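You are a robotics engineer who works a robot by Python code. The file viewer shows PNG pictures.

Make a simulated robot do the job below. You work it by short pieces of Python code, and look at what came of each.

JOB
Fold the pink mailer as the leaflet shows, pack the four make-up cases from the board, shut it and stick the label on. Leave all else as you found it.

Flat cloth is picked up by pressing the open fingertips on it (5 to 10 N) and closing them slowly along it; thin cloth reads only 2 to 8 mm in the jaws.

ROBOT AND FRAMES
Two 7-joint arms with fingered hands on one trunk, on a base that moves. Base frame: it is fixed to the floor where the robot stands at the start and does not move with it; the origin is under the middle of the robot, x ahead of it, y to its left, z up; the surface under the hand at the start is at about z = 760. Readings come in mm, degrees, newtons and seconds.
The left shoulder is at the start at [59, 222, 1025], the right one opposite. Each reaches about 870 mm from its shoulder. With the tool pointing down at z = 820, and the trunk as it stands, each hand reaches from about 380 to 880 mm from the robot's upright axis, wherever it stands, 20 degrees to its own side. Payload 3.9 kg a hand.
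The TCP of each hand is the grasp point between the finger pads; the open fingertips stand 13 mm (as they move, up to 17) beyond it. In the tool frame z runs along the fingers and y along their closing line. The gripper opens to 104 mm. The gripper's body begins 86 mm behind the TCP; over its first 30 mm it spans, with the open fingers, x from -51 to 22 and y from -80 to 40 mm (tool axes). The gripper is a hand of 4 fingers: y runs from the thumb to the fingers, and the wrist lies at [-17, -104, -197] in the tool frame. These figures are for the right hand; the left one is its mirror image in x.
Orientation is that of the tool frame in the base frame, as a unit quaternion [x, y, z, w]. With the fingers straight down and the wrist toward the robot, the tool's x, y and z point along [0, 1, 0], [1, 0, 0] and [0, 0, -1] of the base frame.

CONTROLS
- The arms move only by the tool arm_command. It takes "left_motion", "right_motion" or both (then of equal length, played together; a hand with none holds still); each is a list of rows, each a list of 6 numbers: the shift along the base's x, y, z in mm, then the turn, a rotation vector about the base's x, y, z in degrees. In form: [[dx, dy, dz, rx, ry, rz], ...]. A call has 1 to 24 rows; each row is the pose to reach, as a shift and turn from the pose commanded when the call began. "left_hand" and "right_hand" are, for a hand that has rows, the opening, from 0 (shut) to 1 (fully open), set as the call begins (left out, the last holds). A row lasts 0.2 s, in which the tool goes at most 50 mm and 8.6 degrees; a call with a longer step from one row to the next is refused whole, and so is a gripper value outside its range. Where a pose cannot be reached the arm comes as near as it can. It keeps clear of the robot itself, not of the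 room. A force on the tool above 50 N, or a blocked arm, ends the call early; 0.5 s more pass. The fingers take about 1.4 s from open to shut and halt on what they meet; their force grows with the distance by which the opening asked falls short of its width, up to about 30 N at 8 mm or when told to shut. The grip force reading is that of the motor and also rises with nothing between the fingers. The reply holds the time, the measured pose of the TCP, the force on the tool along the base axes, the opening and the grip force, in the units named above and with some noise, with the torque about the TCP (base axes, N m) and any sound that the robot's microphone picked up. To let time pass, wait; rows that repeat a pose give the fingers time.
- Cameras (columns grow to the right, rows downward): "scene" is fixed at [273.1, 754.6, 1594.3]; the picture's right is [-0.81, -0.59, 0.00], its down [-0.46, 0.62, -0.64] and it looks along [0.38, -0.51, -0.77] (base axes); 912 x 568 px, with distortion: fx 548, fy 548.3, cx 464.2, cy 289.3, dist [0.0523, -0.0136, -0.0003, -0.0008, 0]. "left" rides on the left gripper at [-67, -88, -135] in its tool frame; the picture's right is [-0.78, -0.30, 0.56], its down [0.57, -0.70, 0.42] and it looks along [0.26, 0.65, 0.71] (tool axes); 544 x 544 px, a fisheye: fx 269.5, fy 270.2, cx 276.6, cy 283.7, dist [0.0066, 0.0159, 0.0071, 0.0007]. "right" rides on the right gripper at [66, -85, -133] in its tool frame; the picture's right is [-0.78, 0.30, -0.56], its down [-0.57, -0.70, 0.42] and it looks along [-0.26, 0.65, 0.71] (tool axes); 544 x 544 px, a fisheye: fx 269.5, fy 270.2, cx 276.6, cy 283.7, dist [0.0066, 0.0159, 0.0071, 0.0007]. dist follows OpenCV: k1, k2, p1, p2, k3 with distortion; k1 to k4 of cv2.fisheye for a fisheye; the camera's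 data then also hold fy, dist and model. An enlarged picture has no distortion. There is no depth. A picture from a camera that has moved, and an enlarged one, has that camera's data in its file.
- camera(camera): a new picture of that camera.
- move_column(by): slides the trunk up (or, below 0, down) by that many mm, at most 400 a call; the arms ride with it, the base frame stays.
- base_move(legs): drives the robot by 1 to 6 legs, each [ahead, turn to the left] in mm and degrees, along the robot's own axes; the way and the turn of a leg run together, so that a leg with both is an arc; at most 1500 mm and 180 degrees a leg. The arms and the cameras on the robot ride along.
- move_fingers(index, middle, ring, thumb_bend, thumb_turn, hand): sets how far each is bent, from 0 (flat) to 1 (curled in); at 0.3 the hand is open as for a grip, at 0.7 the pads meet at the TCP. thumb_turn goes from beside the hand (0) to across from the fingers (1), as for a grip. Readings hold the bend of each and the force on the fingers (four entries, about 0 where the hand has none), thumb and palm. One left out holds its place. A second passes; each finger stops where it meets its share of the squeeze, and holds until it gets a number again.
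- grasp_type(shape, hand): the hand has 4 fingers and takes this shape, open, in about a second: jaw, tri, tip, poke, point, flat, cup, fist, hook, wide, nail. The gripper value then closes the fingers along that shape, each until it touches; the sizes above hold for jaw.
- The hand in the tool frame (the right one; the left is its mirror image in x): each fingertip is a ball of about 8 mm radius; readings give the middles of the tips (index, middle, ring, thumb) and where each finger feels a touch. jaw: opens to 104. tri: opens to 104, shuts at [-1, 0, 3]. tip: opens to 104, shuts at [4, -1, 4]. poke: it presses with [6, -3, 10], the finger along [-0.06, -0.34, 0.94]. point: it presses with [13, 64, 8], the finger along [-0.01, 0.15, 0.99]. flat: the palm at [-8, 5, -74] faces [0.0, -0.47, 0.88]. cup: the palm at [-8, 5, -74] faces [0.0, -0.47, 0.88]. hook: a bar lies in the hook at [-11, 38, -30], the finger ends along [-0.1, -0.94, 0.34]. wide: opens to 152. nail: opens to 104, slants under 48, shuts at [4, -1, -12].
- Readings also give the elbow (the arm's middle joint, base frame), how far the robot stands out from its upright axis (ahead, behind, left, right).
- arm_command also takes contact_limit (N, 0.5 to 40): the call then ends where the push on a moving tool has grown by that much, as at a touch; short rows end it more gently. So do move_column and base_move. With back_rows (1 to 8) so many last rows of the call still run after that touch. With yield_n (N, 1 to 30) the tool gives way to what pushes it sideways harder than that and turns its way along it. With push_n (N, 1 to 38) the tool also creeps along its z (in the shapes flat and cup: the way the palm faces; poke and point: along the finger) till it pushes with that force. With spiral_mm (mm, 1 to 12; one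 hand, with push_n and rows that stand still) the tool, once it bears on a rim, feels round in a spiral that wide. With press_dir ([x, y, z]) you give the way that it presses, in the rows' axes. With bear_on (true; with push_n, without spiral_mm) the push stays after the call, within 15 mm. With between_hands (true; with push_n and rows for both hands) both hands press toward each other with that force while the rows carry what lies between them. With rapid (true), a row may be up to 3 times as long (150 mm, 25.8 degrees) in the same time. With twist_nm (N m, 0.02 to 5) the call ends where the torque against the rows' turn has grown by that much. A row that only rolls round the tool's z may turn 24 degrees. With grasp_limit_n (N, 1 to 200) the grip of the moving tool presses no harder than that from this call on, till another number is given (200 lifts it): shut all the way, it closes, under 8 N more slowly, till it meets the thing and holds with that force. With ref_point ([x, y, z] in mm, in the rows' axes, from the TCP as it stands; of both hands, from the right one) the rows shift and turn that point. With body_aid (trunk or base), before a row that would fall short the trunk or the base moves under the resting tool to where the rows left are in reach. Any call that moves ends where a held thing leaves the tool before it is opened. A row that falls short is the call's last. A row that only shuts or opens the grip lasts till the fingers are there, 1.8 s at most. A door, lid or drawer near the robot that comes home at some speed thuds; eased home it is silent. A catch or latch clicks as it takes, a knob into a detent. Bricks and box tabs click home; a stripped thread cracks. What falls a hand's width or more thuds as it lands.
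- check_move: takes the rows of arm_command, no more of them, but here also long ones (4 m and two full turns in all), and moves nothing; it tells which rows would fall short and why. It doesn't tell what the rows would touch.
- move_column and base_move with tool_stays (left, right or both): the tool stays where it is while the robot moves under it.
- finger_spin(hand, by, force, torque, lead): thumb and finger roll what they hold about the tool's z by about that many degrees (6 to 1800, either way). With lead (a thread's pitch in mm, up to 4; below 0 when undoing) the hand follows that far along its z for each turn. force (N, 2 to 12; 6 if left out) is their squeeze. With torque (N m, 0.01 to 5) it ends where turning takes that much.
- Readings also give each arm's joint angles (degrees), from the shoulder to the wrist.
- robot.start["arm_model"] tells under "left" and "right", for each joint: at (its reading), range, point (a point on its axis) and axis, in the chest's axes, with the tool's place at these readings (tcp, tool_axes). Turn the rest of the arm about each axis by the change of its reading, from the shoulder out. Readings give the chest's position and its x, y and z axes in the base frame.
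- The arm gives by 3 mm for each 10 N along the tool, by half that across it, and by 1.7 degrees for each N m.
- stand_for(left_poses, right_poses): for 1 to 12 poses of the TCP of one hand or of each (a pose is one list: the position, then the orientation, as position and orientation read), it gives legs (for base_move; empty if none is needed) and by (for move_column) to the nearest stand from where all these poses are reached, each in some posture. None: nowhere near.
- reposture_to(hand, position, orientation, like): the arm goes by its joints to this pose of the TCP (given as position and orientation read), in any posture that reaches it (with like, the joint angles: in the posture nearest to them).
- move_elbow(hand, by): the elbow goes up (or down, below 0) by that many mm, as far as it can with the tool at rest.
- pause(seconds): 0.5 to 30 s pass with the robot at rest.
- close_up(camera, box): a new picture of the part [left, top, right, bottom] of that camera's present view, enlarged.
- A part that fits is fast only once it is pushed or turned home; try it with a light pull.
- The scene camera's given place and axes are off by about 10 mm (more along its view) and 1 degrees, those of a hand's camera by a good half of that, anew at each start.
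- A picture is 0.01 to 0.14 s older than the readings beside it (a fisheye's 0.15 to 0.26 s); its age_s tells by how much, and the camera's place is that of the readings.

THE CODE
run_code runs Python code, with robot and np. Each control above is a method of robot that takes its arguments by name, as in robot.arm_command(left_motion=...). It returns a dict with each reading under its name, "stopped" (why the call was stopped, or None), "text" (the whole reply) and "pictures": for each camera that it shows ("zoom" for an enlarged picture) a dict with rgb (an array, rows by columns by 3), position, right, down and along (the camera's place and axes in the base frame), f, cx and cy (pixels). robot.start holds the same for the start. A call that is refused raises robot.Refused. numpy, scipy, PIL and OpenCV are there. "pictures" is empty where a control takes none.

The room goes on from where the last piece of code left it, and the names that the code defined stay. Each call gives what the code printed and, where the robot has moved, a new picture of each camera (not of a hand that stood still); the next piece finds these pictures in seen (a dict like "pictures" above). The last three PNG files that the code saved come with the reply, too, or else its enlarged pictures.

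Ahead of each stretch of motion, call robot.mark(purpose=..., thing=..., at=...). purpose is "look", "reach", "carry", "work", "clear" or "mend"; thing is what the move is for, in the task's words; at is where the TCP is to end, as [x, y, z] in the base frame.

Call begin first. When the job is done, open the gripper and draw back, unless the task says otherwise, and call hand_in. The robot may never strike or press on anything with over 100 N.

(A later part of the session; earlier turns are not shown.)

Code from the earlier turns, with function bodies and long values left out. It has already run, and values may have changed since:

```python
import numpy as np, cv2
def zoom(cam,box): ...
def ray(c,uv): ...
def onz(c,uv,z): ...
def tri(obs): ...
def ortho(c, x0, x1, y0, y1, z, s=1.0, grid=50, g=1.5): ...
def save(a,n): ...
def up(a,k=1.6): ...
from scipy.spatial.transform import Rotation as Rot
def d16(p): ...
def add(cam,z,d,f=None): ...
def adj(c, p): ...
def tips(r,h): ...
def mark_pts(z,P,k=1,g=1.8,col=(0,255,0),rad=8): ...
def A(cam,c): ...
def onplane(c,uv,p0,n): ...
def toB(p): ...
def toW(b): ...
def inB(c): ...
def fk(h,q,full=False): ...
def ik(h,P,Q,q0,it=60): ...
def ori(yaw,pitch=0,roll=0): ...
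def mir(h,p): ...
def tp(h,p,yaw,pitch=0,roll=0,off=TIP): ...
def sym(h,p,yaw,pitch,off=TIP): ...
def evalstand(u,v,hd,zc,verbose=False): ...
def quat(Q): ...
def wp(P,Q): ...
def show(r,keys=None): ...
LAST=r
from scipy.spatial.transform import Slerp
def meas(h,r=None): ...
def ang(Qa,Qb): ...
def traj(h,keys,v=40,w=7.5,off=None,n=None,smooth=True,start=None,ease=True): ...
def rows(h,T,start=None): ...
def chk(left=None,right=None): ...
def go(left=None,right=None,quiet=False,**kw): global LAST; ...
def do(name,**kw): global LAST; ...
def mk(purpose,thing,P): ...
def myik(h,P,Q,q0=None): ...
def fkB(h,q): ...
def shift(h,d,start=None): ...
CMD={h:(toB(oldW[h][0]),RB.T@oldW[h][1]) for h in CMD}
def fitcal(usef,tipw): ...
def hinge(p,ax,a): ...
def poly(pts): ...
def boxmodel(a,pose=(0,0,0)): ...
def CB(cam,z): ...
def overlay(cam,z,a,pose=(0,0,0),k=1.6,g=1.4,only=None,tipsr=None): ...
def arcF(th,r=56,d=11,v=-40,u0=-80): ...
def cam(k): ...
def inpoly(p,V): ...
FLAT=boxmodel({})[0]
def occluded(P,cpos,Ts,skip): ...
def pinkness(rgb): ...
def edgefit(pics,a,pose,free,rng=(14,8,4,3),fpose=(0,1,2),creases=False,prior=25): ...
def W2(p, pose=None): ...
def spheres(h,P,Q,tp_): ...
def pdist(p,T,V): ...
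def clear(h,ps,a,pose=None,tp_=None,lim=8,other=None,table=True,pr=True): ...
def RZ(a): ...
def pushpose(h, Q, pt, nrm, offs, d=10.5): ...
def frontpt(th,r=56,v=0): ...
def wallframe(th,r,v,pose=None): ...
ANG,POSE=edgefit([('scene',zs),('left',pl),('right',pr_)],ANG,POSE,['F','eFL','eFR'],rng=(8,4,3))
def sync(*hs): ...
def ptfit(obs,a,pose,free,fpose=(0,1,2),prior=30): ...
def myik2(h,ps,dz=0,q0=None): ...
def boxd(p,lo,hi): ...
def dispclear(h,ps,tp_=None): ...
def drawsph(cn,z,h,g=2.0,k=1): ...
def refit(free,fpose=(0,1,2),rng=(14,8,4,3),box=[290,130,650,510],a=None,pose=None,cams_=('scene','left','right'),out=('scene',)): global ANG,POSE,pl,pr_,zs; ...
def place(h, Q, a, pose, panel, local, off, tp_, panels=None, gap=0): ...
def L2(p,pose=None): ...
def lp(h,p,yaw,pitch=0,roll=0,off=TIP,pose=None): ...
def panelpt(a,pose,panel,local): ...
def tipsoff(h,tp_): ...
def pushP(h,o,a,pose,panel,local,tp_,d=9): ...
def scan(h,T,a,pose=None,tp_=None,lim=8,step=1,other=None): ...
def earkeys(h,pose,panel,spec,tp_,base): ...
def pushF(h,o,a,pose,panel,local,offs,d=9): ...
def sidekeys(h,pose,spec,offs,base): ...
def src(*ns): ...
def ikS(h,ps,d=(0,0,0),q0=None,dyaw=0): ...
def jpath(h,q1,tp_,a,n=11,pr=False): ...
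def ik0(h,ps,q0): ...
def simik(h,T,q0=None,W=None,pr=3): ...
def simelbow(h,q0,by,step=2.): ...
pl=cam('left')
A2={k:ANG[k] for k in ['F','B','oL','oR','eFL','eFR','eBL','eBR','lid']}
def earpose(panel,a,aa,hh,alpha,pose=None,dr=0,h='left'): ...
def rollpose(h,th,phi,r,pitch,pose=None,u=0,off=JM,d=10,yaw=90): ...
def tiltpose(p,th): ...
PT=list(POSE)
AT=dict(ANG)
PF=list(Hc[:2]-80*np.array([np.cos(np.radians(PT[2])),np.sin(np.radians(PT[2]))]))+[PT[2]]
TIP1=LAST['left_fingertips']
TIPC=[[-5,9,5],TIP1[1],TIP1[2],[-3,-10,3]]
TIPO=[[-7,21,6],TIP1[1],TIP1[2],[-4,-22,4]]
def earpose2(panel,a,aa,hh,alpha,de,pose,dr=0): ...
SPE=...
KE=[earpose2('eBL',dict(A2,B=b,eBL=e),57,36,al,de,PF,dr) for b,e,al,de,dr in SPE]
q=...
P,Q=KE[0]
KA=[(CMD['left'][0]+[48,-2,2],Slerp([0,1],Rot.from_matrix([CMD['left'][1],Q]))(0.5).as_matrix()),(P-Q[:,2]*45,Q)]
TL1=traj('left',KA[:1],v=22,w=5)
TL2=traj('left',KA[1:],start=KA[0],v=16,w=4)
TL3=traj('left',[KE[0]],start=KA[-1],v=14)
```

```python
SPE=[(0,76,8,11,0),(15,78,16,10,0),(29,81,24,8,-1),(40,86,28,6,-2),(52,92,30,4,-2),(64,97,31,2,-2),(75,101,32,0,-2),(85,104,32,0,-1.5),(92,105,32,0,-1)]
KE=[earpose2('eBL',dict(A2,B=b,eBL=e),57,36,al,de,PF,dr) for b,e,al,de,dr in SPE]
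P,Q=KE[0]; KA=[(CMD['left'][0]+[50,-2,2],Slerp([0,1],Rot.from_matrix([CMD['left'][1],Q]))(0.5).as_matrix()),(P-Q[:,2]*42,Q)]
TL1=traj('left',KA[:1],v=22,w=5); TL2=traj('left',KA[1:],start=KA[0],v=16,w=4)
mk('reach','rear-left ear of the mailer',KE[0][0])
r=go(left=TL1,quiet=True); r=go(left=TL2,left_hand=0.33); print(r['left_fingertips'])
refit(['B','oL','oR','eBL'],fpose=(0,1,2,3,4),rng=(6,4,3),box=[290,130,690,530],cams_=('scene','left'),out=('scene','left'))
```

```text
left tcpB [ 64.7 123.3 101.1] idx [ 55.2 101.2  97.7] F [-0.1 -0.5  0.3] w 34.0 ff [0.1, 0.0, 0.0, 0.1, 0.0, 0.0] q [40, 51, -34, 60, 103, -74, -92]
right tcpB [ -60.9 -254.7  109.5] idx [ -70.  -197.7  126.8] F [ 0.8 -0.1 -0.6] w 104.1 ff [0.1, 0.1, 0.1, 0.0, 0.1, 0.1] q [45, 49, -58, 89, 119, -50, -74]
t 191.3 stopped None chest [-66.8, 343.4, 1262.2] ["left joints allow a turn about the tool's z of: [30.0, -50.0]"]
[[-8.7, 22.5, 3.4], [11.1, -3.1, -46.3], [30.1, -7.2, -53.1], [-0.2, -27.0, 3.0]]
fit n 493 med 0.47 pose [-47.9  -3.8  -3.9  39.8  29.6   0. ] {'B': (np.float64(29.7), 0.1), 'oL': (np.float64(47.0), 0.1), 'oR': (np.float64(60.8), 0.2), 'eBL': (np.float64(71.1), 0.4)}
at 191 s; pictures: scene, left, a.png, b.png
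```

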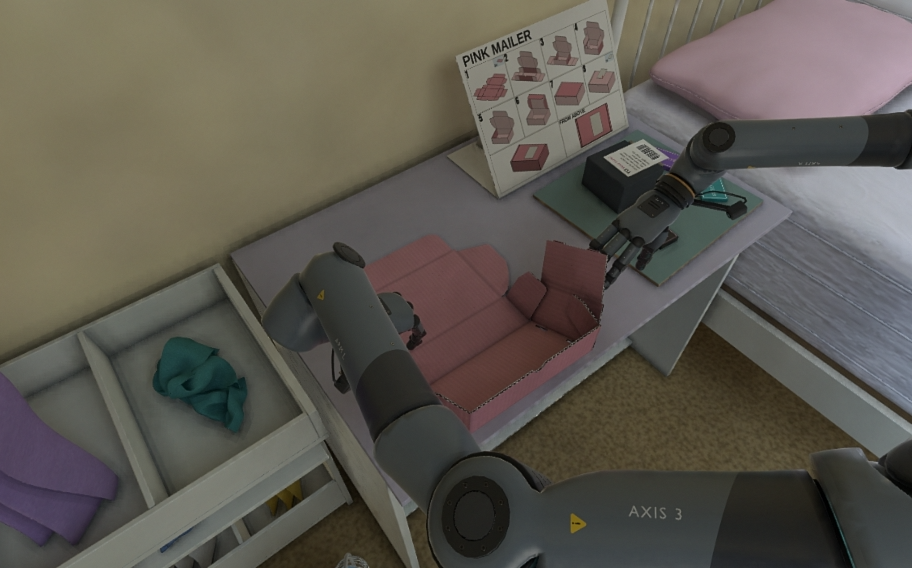

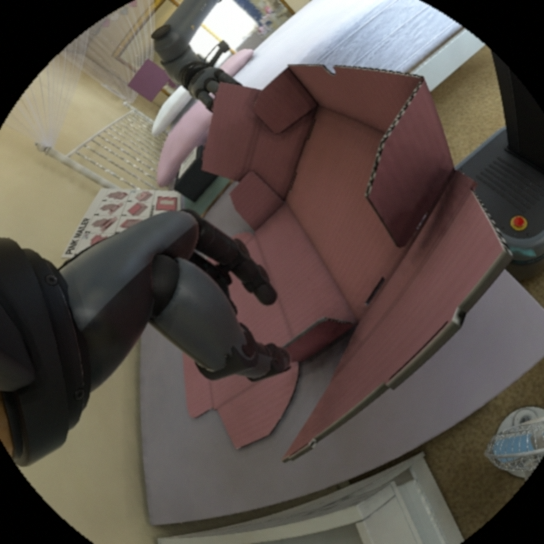

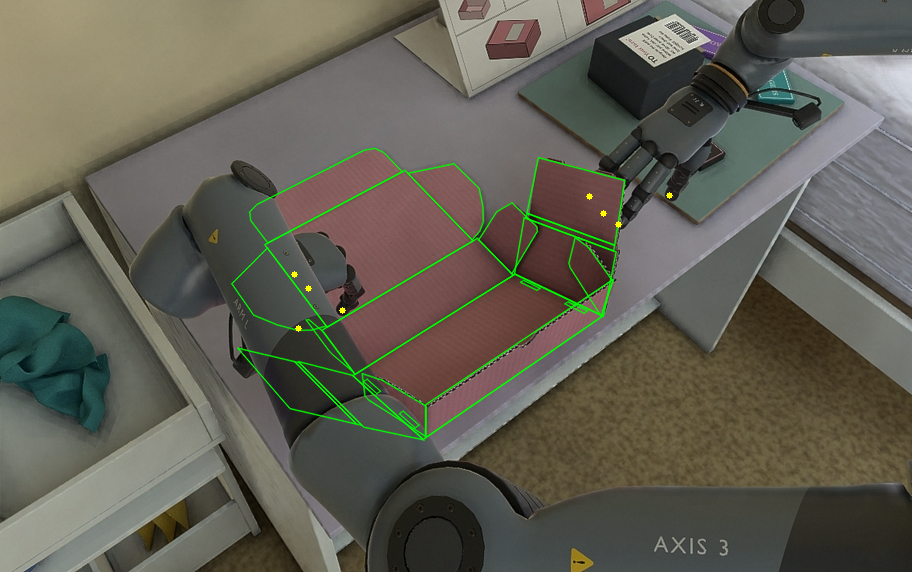

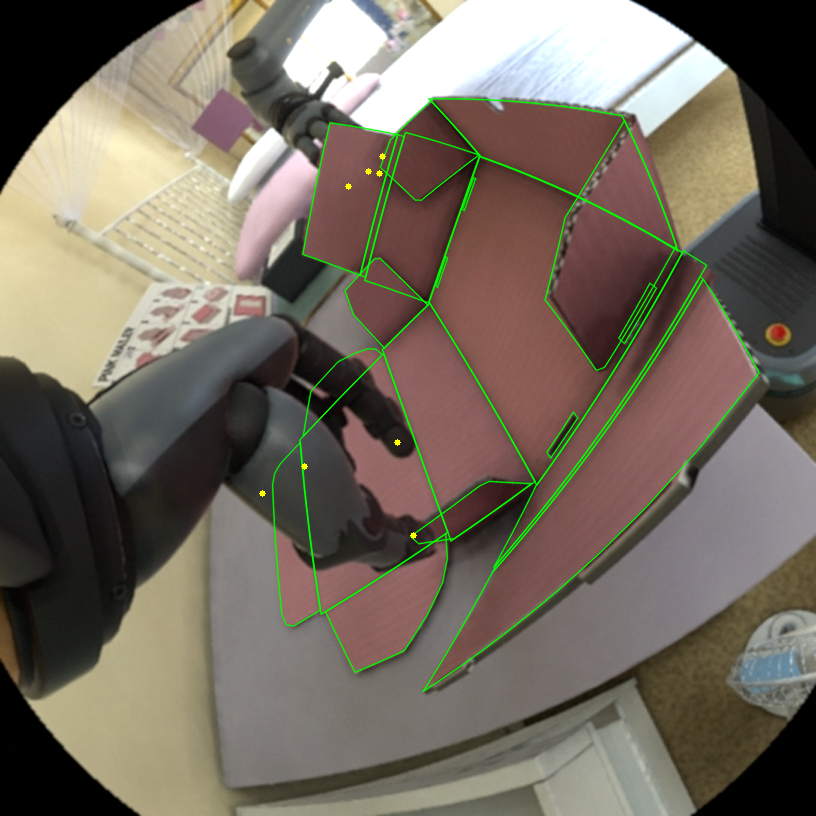

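```python
PT=list(POSE); AT=dict(ANG); M,_=boxmodel(AT,PT)
Hc=(M['base'][2]+M['base'][3])/2; PF=[float(x) for x in Hc[:2]-80*np.array([np.cos(np.radians(PT[2])),np.sin(np.radians(PT[2]))])]+[PT[2]]; print(PF)
SPE[0]=(0,75,8,12,0)
KE=[earpose2('eBL',dict(A2,B=b,eBL=e),57,36,al,de,PF,dr) for b,e,al,de,dr in SPE]
TL3=traj('left',[KE[0]],v=14); scan('left',TL3,AT,PT,tp_=LAST['left_fingertips'],lim=8)
r=go(left=TL3,quiet=True)
r=go(left=[CMD['left']],left_hand=0,grasp_limit_n=6); print(r['left_fingertips'])
mk('work','back wall of the mailer, by its left ear',KE[-1][0])
r=go(left=traj('left',KE[1:4],v=8,w=3))
zs=zoom('scene',[290,130,690,530])
```

```text
[-58.305441620132925, -3.0858015944642814, -3.946083777545373]
2 th10-eBL:7
left tcpB [ 72.  122.6  57.7] idx [ 66.1 114.2  53.7] F [0.4 0.1 0.3] w 1.9 ff [5.2, 0.0, 0.0, 0.0, 5.0, 0.1] q [43, 44, -35, 46, 101, -74, -100]
right tcpB [ -60.9 -254.5  109.4] idx [ -70.  -197.5  126.7] F [-0.1  0.2  0.5] w 104.1 ff [0.0, 0.0, 0.1, 0.1, 0.1, 0.0] q [45, 49, -58, 89, 119, -50, -74]
t 194.5 stopped None chest [-66.7, 343.4, 1262.2] ["left joints allow a turn about the tool's z of: [10.0, -50.0]"]
[[-5.9, 8.5, 3.7], [11.1, -3.2, -47.5], [30.0, -6.8, -56.6], [-0.1, -7.0, 3.2]]
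left tcpB [ 24.8 115.3  69. ] idx [ 19.  106.5  61.6] F [-0.4  0.7 -0.8] w 0.8 ff [4.7, 0.1, 0.0, 0.0, 4.9, 0.1] q [17, 62, -32, 92, 96, -44, -91]
right tcpB [ -61.  -254.4  109.5] idx [ -70.1 -197.5  126.8] F [-0.4 -0.4  0.1] w 104.1 ff [0.0, 0.2, 0.0, 0.1, 0.1, 0.1] q [45, 50, -59, 89, 120, -49, -74]
t 196.8 stopped None chest [-67.9, 344.1, 1260.7] ["left joints allow a turn about the tool's z of: [220.0, -100.0]"]
at 197 s; pictures: scene, left, 318_zoom.png
```

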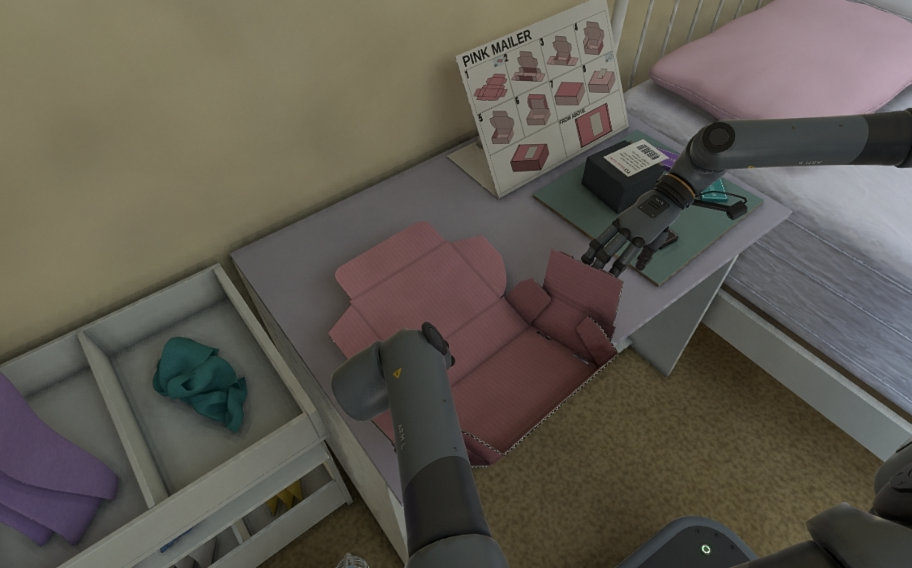

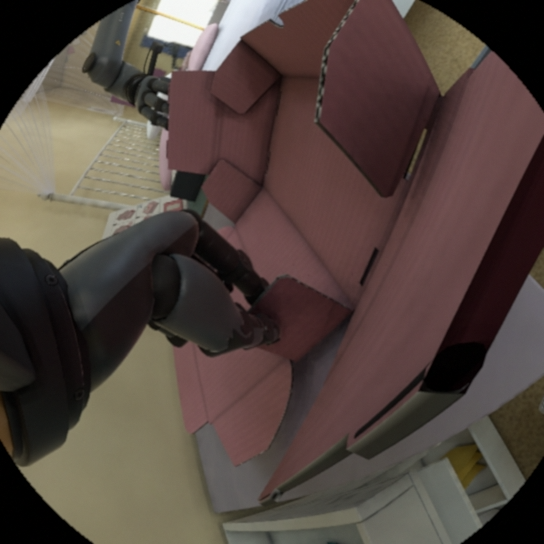

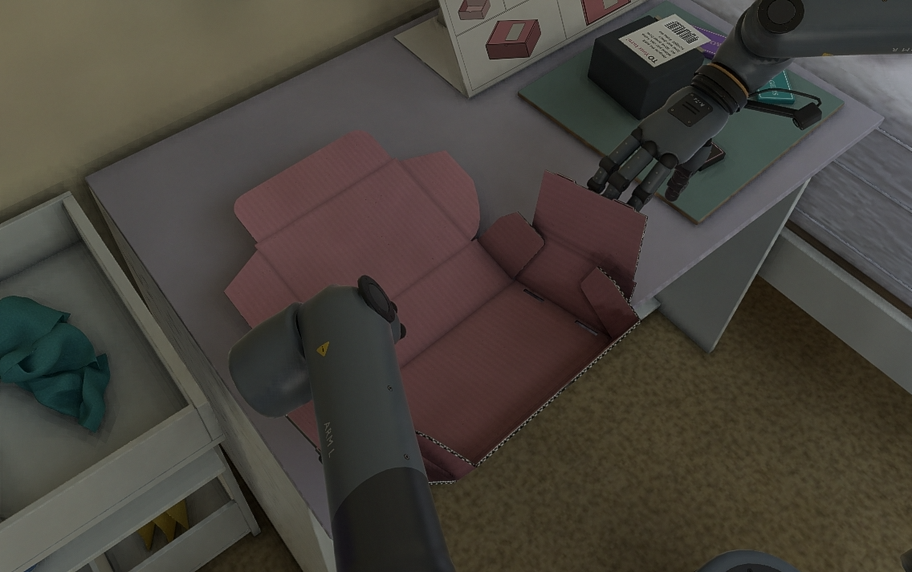

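```python
p0=tiltpose([PF[0]-22,PF[1],PF[2]+2],12)
refit(['B','oL','oR','eBL','eBR'],a=dict(B=30,eBL=84),pose=p0,fpose=(0,1,2,3,4),rng=(20,12,6,4,3),box=[290,130,690,530],cams_=('scene','left','right'),out=('scene','left','right'))
```

```text
fit n 696 med 0.69 pose [-72.7  -4.9   1.5  19.7  16.2   0. ] {'B': (np.float64(31.3), 0.1), 'oL': (np.float64(48.3), 0.1), 'oR': (np.float64(62.7), 0.2), 'eBL': (np.float64(96.0), 0.6), 'eBR': (np.float64(60.8), 0.7)}
at 197 s; pictures: a.png, b.png, c.png
```

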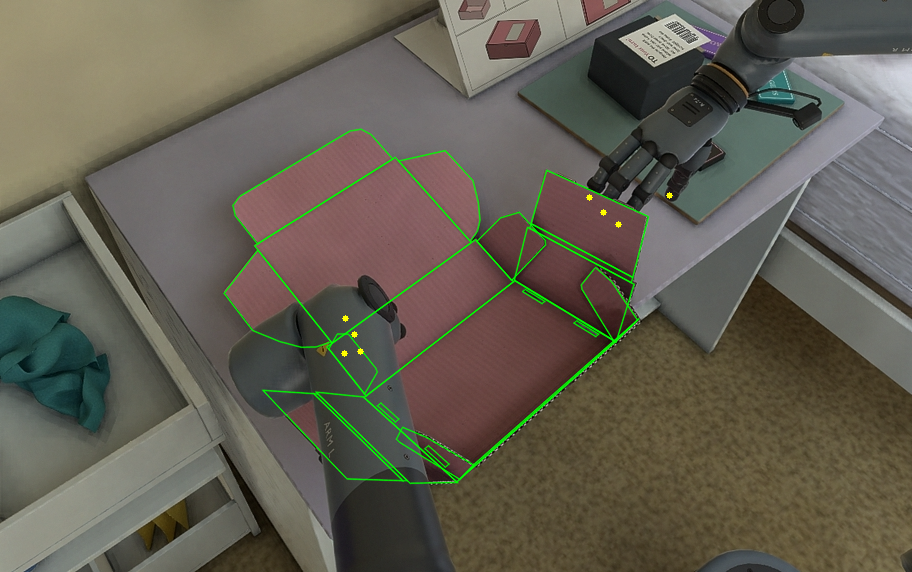

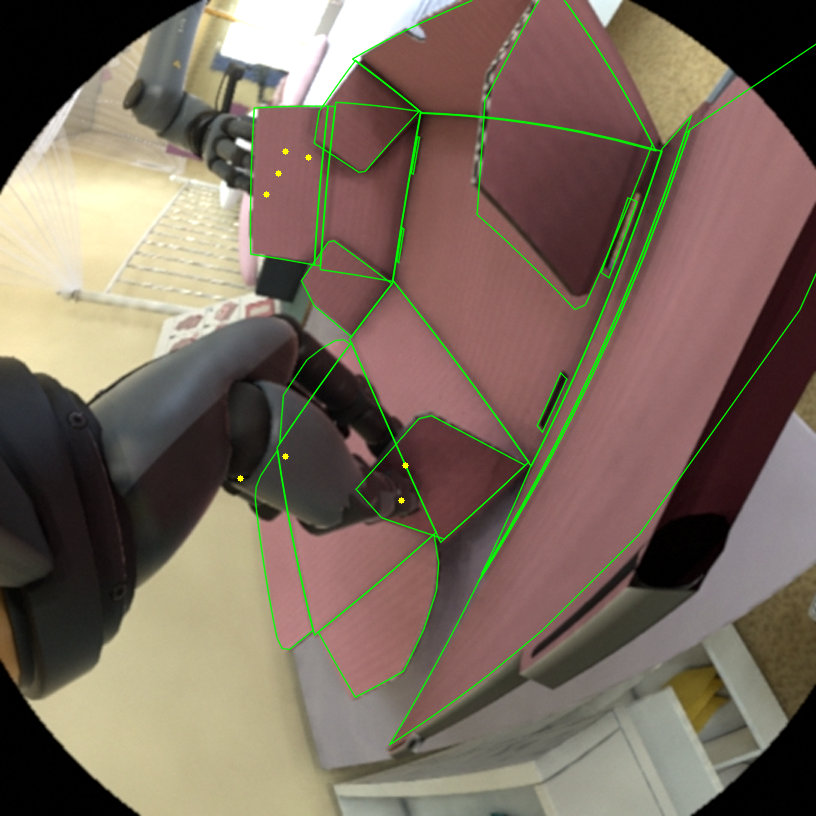

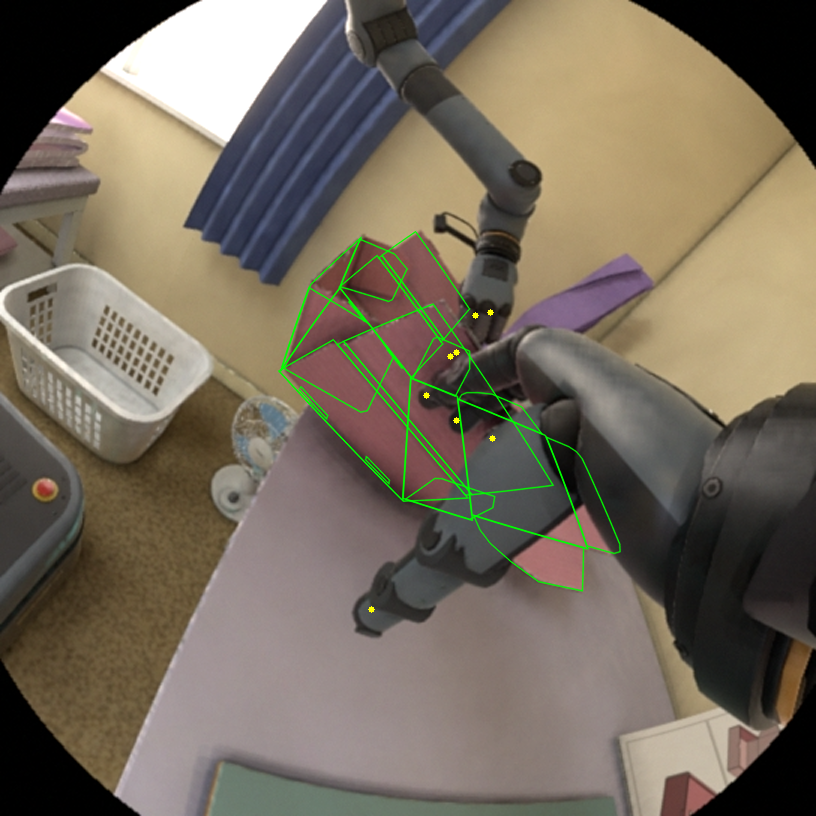

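```python
refit(['B','oL','oR','eBL','eBR','eFL','F','iL'],fpose=(0,1,2,3,4,5),rng=(5,4,3),box=[290,130,690,530],cams_=('scene','left'),out=('left',))
M,Ts=boxmodel(ANG,POSE); print(M['base'])
t=toB(tips(LAST,'left')); pc_=(t[0]+t[3])/2; print(pc_,(np.linalg.inv(Ts['eBL'])@np.r_[pc_,1])[:3]-[80,120,0],LAST['left_touch'],LAST['left_ft_torque'])
clear('left',meas('left'),ANG,POSE,lim=15); clear('right',meas('right'),ANG,POSE,lim=15)
c=CB('left',pl); print('cam',c['position'],pdist(c['position'],Ts['iL'],FLAT['iL']))
```

```text
fit n 540 med 0.56 pose [-73.   -5.9   1.8  19.6  16.    0.4] {'B': (np.float64(31.0), 0.1), 'oL': (np.float64(46.4), 0.4), 'oR': (np.float64(63.5), 0.2), 'eBL': (np.float64(93.9), 0.6), 'eBR': (np.float64(61.8), 0.7), 'eFL': (np.float64(67.1), 0.6), 'F': (np.float64(60.7), 0.2), 'iL': (np.float64(2.5), 0.7)}
[[-146.2 -131.3   40.7]
 [-153.5  114.6   42.5]
 [   0.2  119.6   -1.5]
 [   7.6 -126.3   -3.3]]
[ 22.8 114.4  63.9] [38.9 57.8 -2.1] [[-8.1, 2.8, 2.8], None, None, [0.5, -0.1, 4.2]] [-0.03, -0.02, 0.05]
   itip-eBL:-3 th10-eBL:-1 idp-eBL:1 cam-iL:5 imp-eBL:12 mdip-eBL:12
   mdip-iR:-5 rdp-iR:-1 rtip-iR:-0 mtip-iR:3 itip-iR:4 mmp-iR:5 idp-iR:7 imp-iR:13 rmp-iR:15
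cam [-101.1  222.7  161.9] 17.845719073376213
at 197 s; pictures: a.png
```

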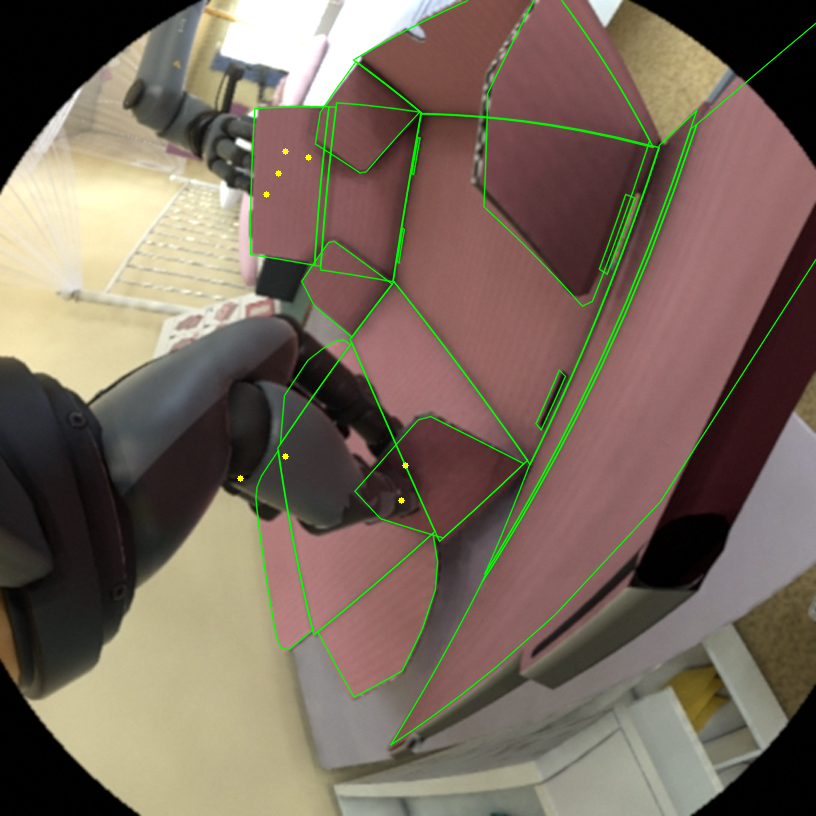

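```python
Hc=(M['base'][2]+M['base'][3])/2; PF=[float(x) for x in Hc[:2]-80*np.array([np.cos(np.radians(POSE[2])),np.sin(np.radians(POSE[2]))])]+[POSE[2]]; print(PF)
def rotabout(ps,H,ax,deg):
    R=Rot.from_rotvec(np.array(ax)*np.radians(deg)).as_matrix(); return (H+R@(ps[0]-H),R@ps[1])
H=np.r_[Hc[:2],-1.5]; ax=RZ(PF[2])@np.array([0,-1.,0])
K=[rotabout(CMD['left'],H,ax,d) for d in(5.5,11,16.5)]; K=[(k[0]+[0,0,0.5],k[1]) for k in K]
TL=traj('left',K,v=6,w=2.5); o=simik('left',TL,pr=4)
clear('left',K[-1],dict(ANG,B=31),PF,lim=15)
TR=traj('right',[rollpose('right',68,0,62,-20,pose=PF,yaw=87)],n=len(TL))
mk('work','back wall of the mailer, by its left ear',K[-1][0])
r=go(left=TL,right=TR)
refit(['B','oL','oR','eBL','eBR'],pose=PF+[0,0,0],fpose=(0,1,2,3,4),rng=(10,6,4,3),box=[290,130,690,530],cams_=('scene','left'),out=('scene','left'))
```

```text
[-76.06276903677016, -5.955085104153385, 1.8368416645648376]
    3 [10, 65, -30, 99, 92, -35, -94] e0
    7 [3, 66, -28, 104, 90, -25, -99] e0
   th10-eBL:-2 itip-eBL:-2 idp-eBL:2 cam-iL:4 imp-eBL:13 mdip-eBL:13
left tcpB [  3.7 114.1  74.4] idx [  0.9 106.1  66.5] F [ 0.4 -0.3  0.3] w 0.9 ff [5.0, 0.0, 0.0, 0.1, 5.4, 0.0] q [3, 65, -27, 104, 90, -26, -99]
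right tcpB [ -82.7 -248.6  104.5] idx [ -93.5 -192.   121.8] F [0.4 0.6 0.7] w 104.1 ff [0.0, 0.3, 0.0, 0.0, 0.0, 0.1] q [44, 51, -59, 93, 119, -49, -74]
t 198.8 stopped None chest [-67.6, 344.1, 1260.7] ["left joints allow a turn about the tool's z of: [230.0, -90.0]", "right joints allow a turn about the tool's z of: [30.0, -140.0]"]
fit n 544 med 0.6 pose [-81.5  -0.7  -0.5   0.5   0.2   0. ] {'B': (np.float64(31.1), 0.1), 'oL': (np.float64(46.0), 0.2), 'oR': (np.float64(67.4), 0.2), 'eBL': (np.float64(96.7), 0.6), 'eBR': (np.float64(65.8), 0.7)}
at 199 s; pictures: scene, right, left, a.png, b.png
```

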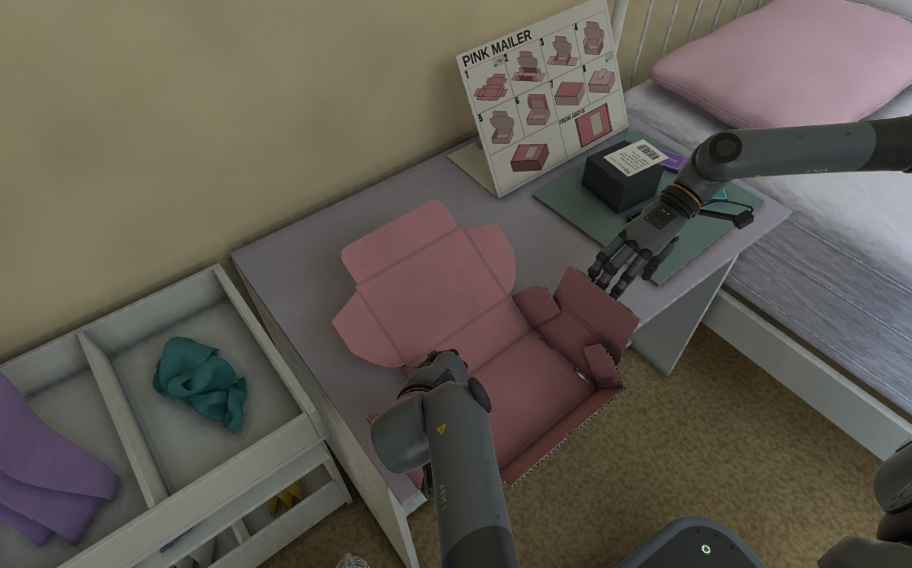

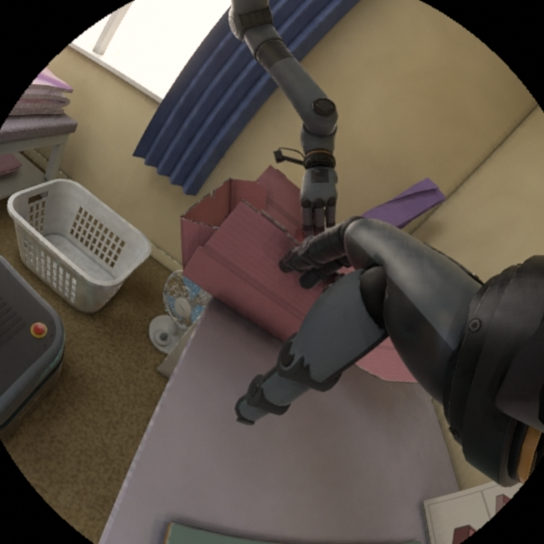

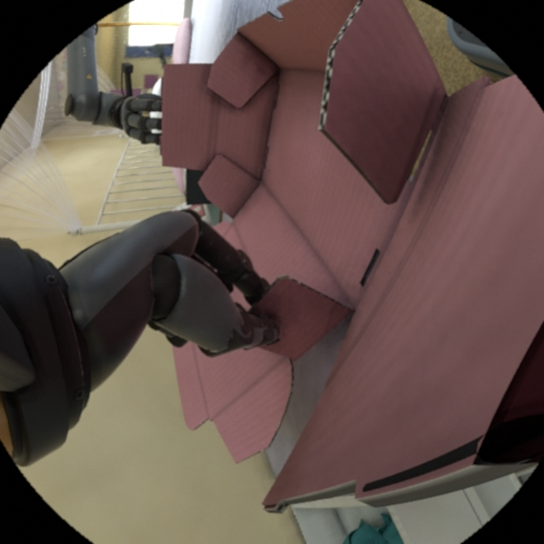

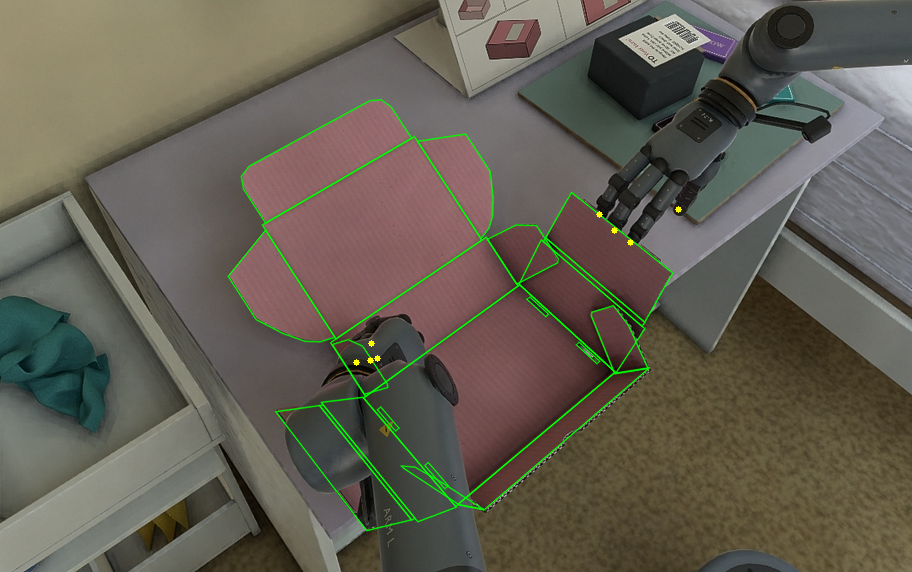

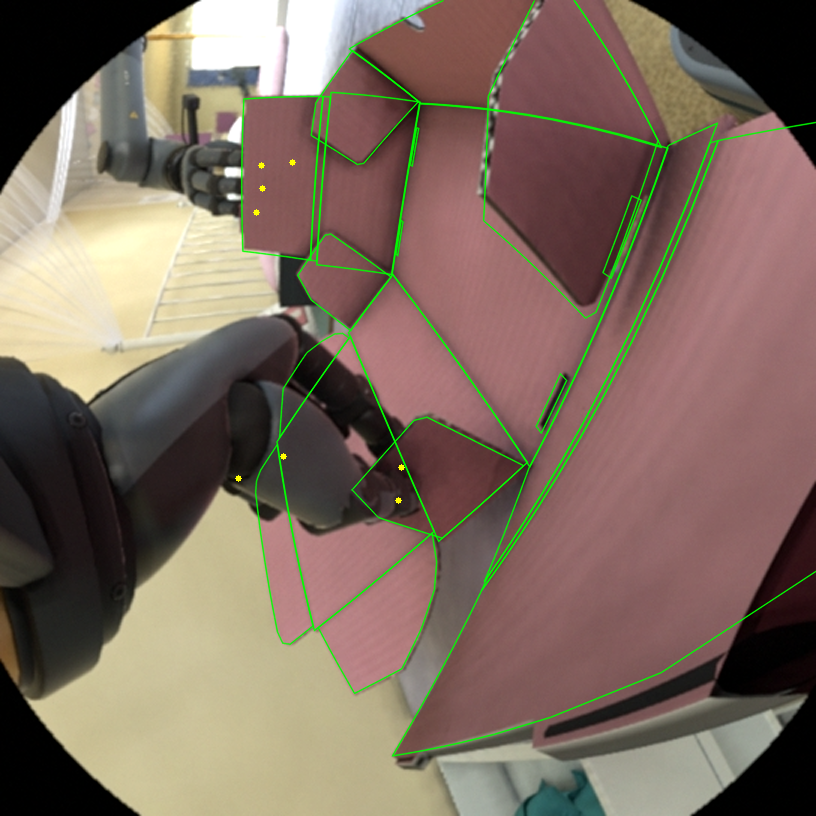

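```python
PF=[POSE[0],POSE[1],POSE[2]]; POSE=list(PF); A2.update(oL=48)
t=toB(tips(LAST,'left')); pc_=(t[0]+t[3])/2; M,Ts=boxmodel(dict(ANG,B=31.1),PF); pe=(np.linalg.inv(Ts['eBL'])@np.r_[pc_,1])[:3]-[80,120,0]; print(pe)
SPE=[(40,97,40,-6,0),(52,99,35,-5,0),(64,101,31,-3,0),(75,103,28,-1,0),(85,104,26,0,0),(91,105,25,0,0)]
KE=[earpose2('eBL',dict(A2,B=b,eBL=e),pe[1],pe[0],al,de,PF,dr) for b,e,al,de,dr in SPE]
k0=earpose2('eBL',dict(A2,B=31.1,eBL=96.7),pe[1],pe[0],44,-6,PF,0); print(k0[0]-CMD['left'][0],ang(k0[1],CMD['left'][1]))
for (b,e,al,de,dr),ps in zip(SPE,KE): print(b,L2(ps[0]),end=''); clear('left',ps,dict(A2,B=b,eBL=e),PF,lim=14)
TL=traj('left',KE,v=5,w=2); print(len(TL)); o=simik('left',TL,pr=6)
```

```text
[39.6 58.  -2.3]
[ 1.8 -3.   1.2] 2.938332378348522
40 [ 73.9 111.9  74.7]   th10-eBL:-4 itip-eBL:0 idp-eBL:4 mdip-eBL:11
52 [ 60.3 109.8  71.5]   th10-eBL:-4 itip-eBL:0 idp-eBL:4 mdip-eBL:8
64 [ 47.8 107.8  65.5]   th10-eBL:-4 itip-eBL:0 idp-eBL:5 mdip-eBL:10
75 [ 37.6 106.   57.7]   th10-eBL:-4 itip-eBL:0 idp-eBL:5 mdip-eBL:10
85 [ 29.5 105.4  49.2]   th10-eBL:-4 itip-eBL:0 idp-eBL:5 mdip-eBL:8
91 [ 25.5 104.6  43.4]   th10-eBL:-4 itip-eBL:0 idp-eBL:5 mdip-eBL:7
17
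    5 [3, 68, -30, 108, 80, -28, -79] e0
    11 [1, 66, -30, 111, 65, -32, -57] e0
    16 [-2, 64, -30, 110, 67, -31, -55] e0
at 199 s; pictures: none, as the robot has not moved
```

```python
dP=CMD['left'][0]-k0[0]; KE=[(k[0]+dP,k[1]) for k in KE]
TL=traj('left',KE[:3],v=4.5,w=2)
mk('work','back wall of the mailer, by its left ear',KE[-1][0])
r=go(left=TL,push_n=3.5,press_dir=[0,0,-1]); print(CMD['left'][0]-KE[2][0])
refit(['B','oL','oR','eBL','eBR'],a=dict(B=62,eBL=100,eBR=75),pose=PF,rng=(20,12,6,4,3),box=[290,130,690,530],cams_=('scene','left'),out=('scene','left'))
```

```text
left tcpB [-32.6 110.5  66.1] idx [-35.9 102.   58.9] F [1.9 0.3 4. ] w 1.3 ff [5.7, 0.0, 0.0, 0.0, 6.5, 0.0] q [2, 68, -31, 110, 71, -30, -66]
right tcpB [ -82.9 -248.8  104.7] idx [ -93.8 -192.1  122. ] F [-0.5 -0.2  0.7] w 104.1 ff [0.1, 0.3, 0.0, 0.0, 0.0, 0.1] q [44, 51, -59, 93, 119, -49, -74]
t 201.3 stopped None chest [-68.2, 343.9, 1260.7] ["left joints allow a turn about the tool's z of: [230.0, -80.0]"]
[2.1 0.8 1.9]
fit n 559 med 0.6 pose [-88.8  -2.5   0.7] {'B': (np.float64(54.7), 0.1), 'oL': (np.float64(46.5), 0.1), 'oR': (np.float64(67.8), 0.2), 'eBL': (np.float64(98.7), 0.5), 'eBR': (np.float64(71.4), 0.5)}
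at 201 s; pictures: scene, left, a.png, b.png
```

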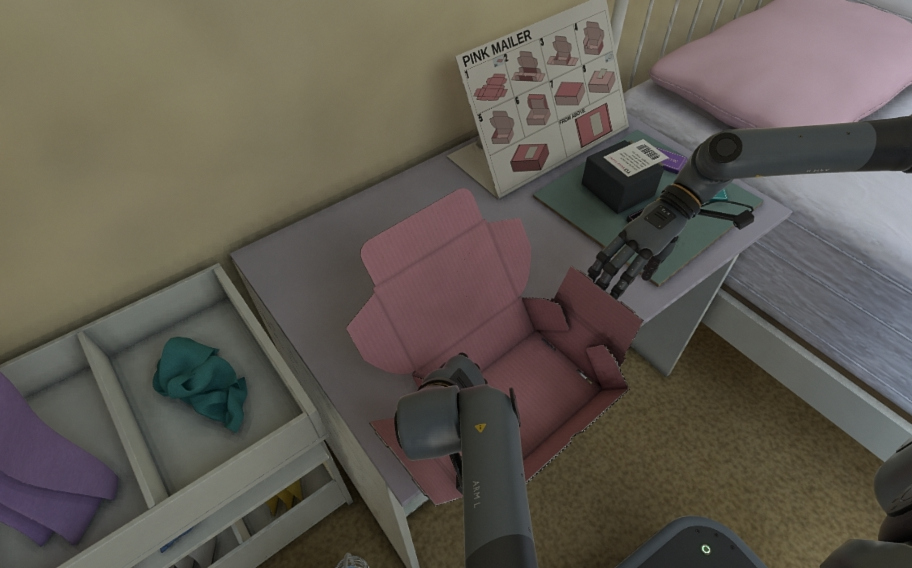

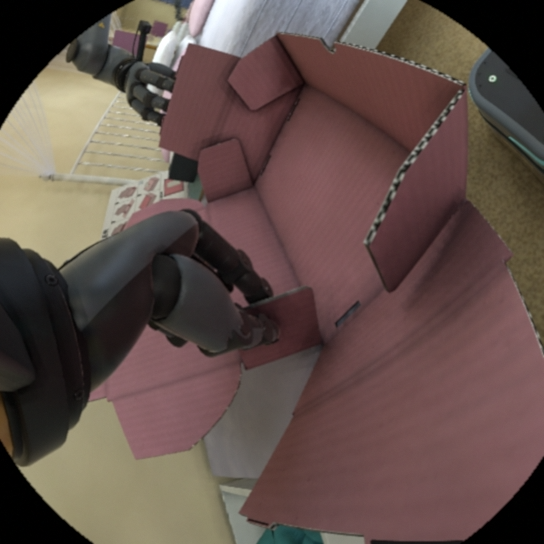

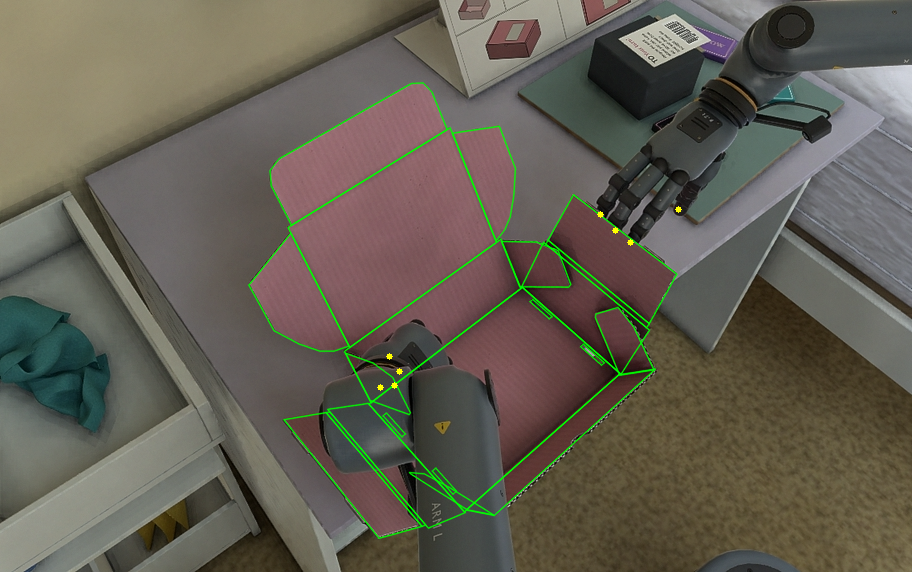

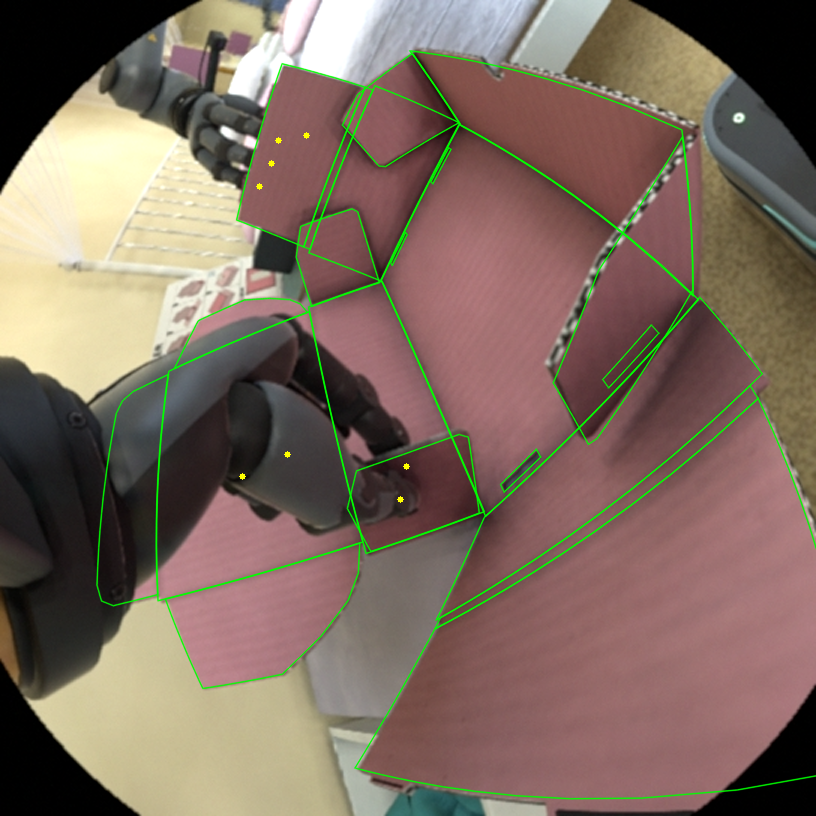

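```python
PF=list(POSE)
def earloc(panel='eBL'):
    t=toB(tips(LAST,'left')); pc_=(t[0]+t[3])/2; Ts=boxmodel(ANG,POSE)[1]; pe=(np.linalg.inv(Ts[panel])@np.r_[pc_,1])[:3]; return np.abs(pe[:2])-[80,120],pe[2]
pe,_=earloc(); print(pe,_)
k0=earpose2('eBL',ANG,pe[1],pe[0],31,-3,PF,0); dP=CMD['left'][0]-k0[0]; print(dP)
SPE=[(65,101,29,-2,-1),(75,103,27,-1,-1.5),(85,104,26,0,-2),(91,105,25,0,-2)]
KE=[earpose2('eBL',dict(A2,B=b,eBL=e),pe[1],pe[0],al,de,PF,dr) for b,e,al,de,dr in SPE]; KE=[(k[0]+dP,k[1]) for k in KE]
TL=traj('left',KE,v=4.5,w=2)
r=go(left=TL,grasp_limit_n=8)
refit(['B','oL','oR','eBL','eBR','lid'],a=dict(B=88,eBL=105,eBR=86),pose=PF,rng=(20,12,6,4,3),box=[290,130,690,530],cams_=('scene','left'),out=('scene','left')); print(earloc())
```

```text
[37.4 55.3] -0.23053069684613625
[-0.9  1.8 -0.9]
left tcpB [-60.  104.7  41.1] idx [-61.9  95.9  34.6] F [1.5 1.9 4.3] w 1.8 ff [6.9, 0.0, 0.0, 0.1, 8.1, 0.0] q [-3, 64, -30, 111, 63, -30, -51]
right tcpB [ -82.9 -248.7  104.7] idx [ -93.8 -192.   122. ] F [ 0.5 -0.1  0. ] w 104.1 ff [0.0, 0.2, 0.0, 0.0, 0.0, 0.0] q [44, 51, -59, 93, 119, -49, -74]
t 203.7 stopped None chest [-68.3, 344.1, 1260.7] ["left joints allow a turn about the tool's z of: [230.0, -70.0]"]
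fit n 548 med 0.67 pose [-89.4  -2.5   0.7] {'B': (np.float64(89.0), 0.3), 'oL': (np.float64(46.7), 0.1), 'oR': (np.float64(68.0), 0.2), 'eBL': (np.float64(104.6), 0.6), 'eBR': (np.float64(88.6), 0.4), 'lid': (np.float64(-1.3), 0.3)}
(array([36. , 52.8]), np.float64(0.5348774312217728))
at 204 s; pictures: scene, left, a.png, b.png
```

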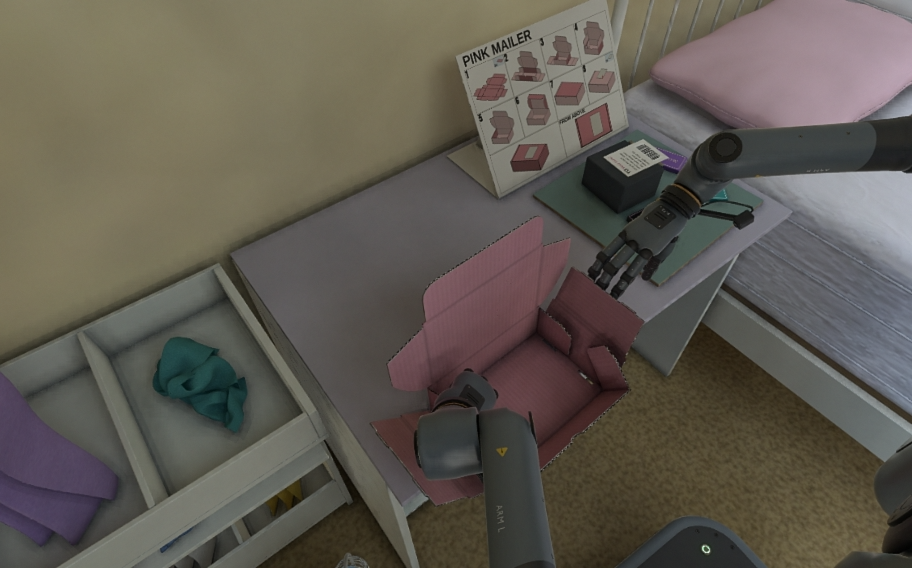

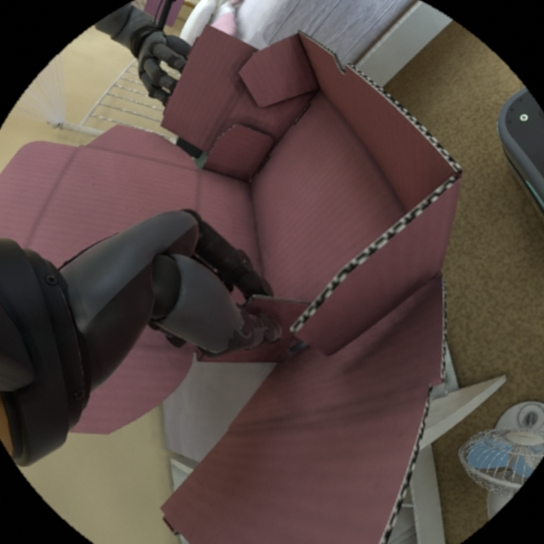

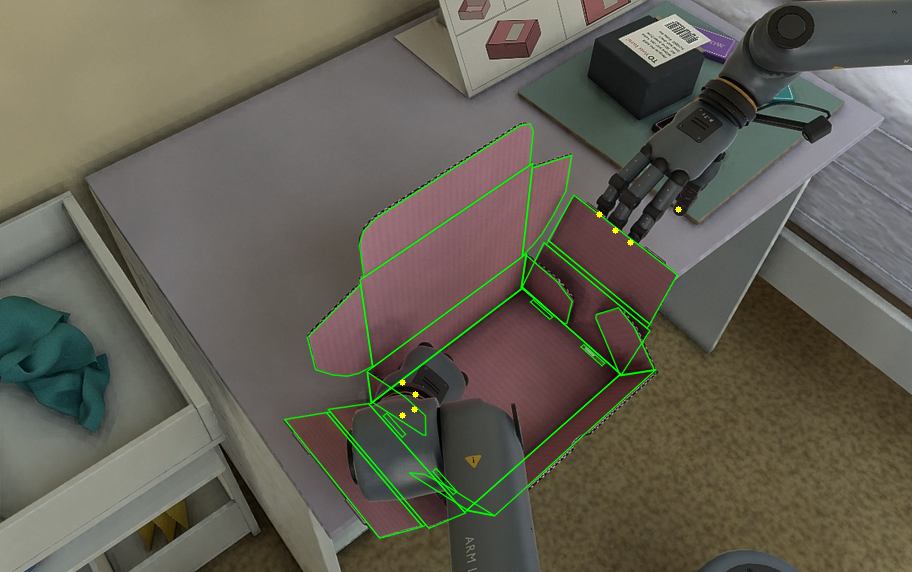

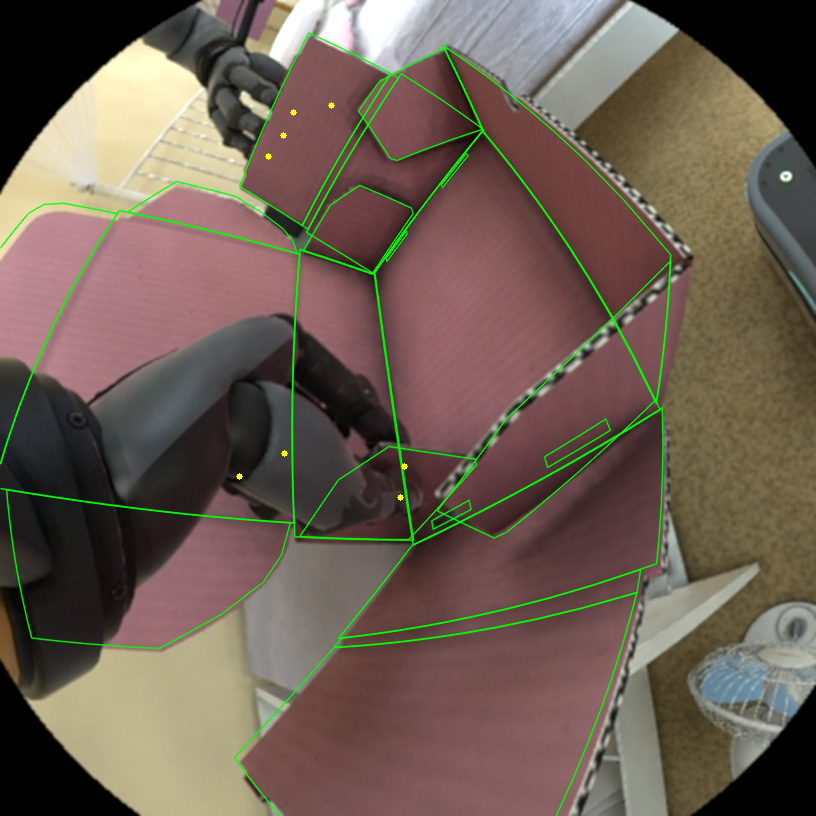

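```python
PF=list(POSE)
K=[rollpose('right',78,0,62,-19,yaw=89),rollpose('right',89,0,63,-18)]
for k in K: clear('right',k,dict(ANG,oR=78 if k is K[0] else 89),lim=16)
TR=traj('right',K,v=10,w=3); simik('right',TR,pr=9)
mk('work','right side wall of the mailer',K[-1][0])
r=go(right=TR)
r=go(left=[CMD['left']]*2,left_hand=0,grasp_limit_n=22,push_n=9,press_dir=[0,0,-1],bear_on=True)
refit(['B','oR','iR','eBR','eFR','F','lid'],a=dict(oR=88,eFR=88,eBR=90),pose=PF,rng=(10,6,4,3),box=[400,160,720,480],cams_=('scene','left','right'),out=('scene','left','right')); print(earloc())
```

```text
mdp-iR:0 rtip-iR:0 itip-iR:1 mtip-iR:1 rdp-iR:2 idp-iR:6
   rtip-iR:1 mtip-iR:1 itip-iR:1 mdp-iR:2 rdp-iR:5 idp-iR:9
    6 [48, 49, -64, 99, 113, -44, -63] e0
left tcpB [-60.4 104.6  40.8] idx [-62.3  95.8  34.3] F [1.  1.9 4.5] w 1.8 ff [6.8, 0.0, 0.0, 0.1, 8.1, 0.0] q [-3, 64, -30, 111, 63, -29, -51]
right tcpB [ -98.3 -198.4  121.4] idx [-111.1 -141.6  136.8] F [-1.  -0.7 -0.3] w 103.7 ff [0.1, 0.2, 0.0, 0.0, 0.0, 0.0] q [48, 49, -65, 99, 113, -44, -64]
t 205.6 stopped None chest [-68.4, 344.1, 1261.0] ["right joints allow a turn about the tool's z of: [20.0, -150.0]"]
left tcpB [-62.8 104.   39.1] idx [-65.7  94.9  33.9] F [-1.5  2.3  6.9] w 1.6 ff [19.5, 0.0, 0.0, 0.0, 22.3, 0.1] q [-3, 64, -30, 111, 63, -29, -51]
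right tcpB [ -99.6 -199.1  122.1] idx [-112.4 -142.3  137.5] F [ 0.4 -0.7 -0.7] w 103.7 ff [0.1, 0.4, 0.0, 0.0, 0.0, 0.0] q [48, 49, -65, 99, 113, -44, -64]
t 206.5 stopped None chest [-67.8, 343.7, 1260.2] ["left joints allow a turn about the tool's z of: [230.0, -70.0]"]
fit n 691 med 0.69 pose [-89.9  -3.    0.1] {'B': (np.float64(91.0), 0.3), 'oR': (np.float64(84.6), 0.7), 'iR': (np.float64(7.5), 1.5), 'eBR': (np.float64(87.5), 0.5), 'eFR': (np.float64(84.8), 0.5), 'F': (np.float64(59.6), 0.2), 'lid': (np.float64(-2.4), 0.3)}
(array([36.3, 55.4]), np.float64(-0.07823266723301714))
at 206 s; pictures: scene, right, a.png, b.png, c.png
```

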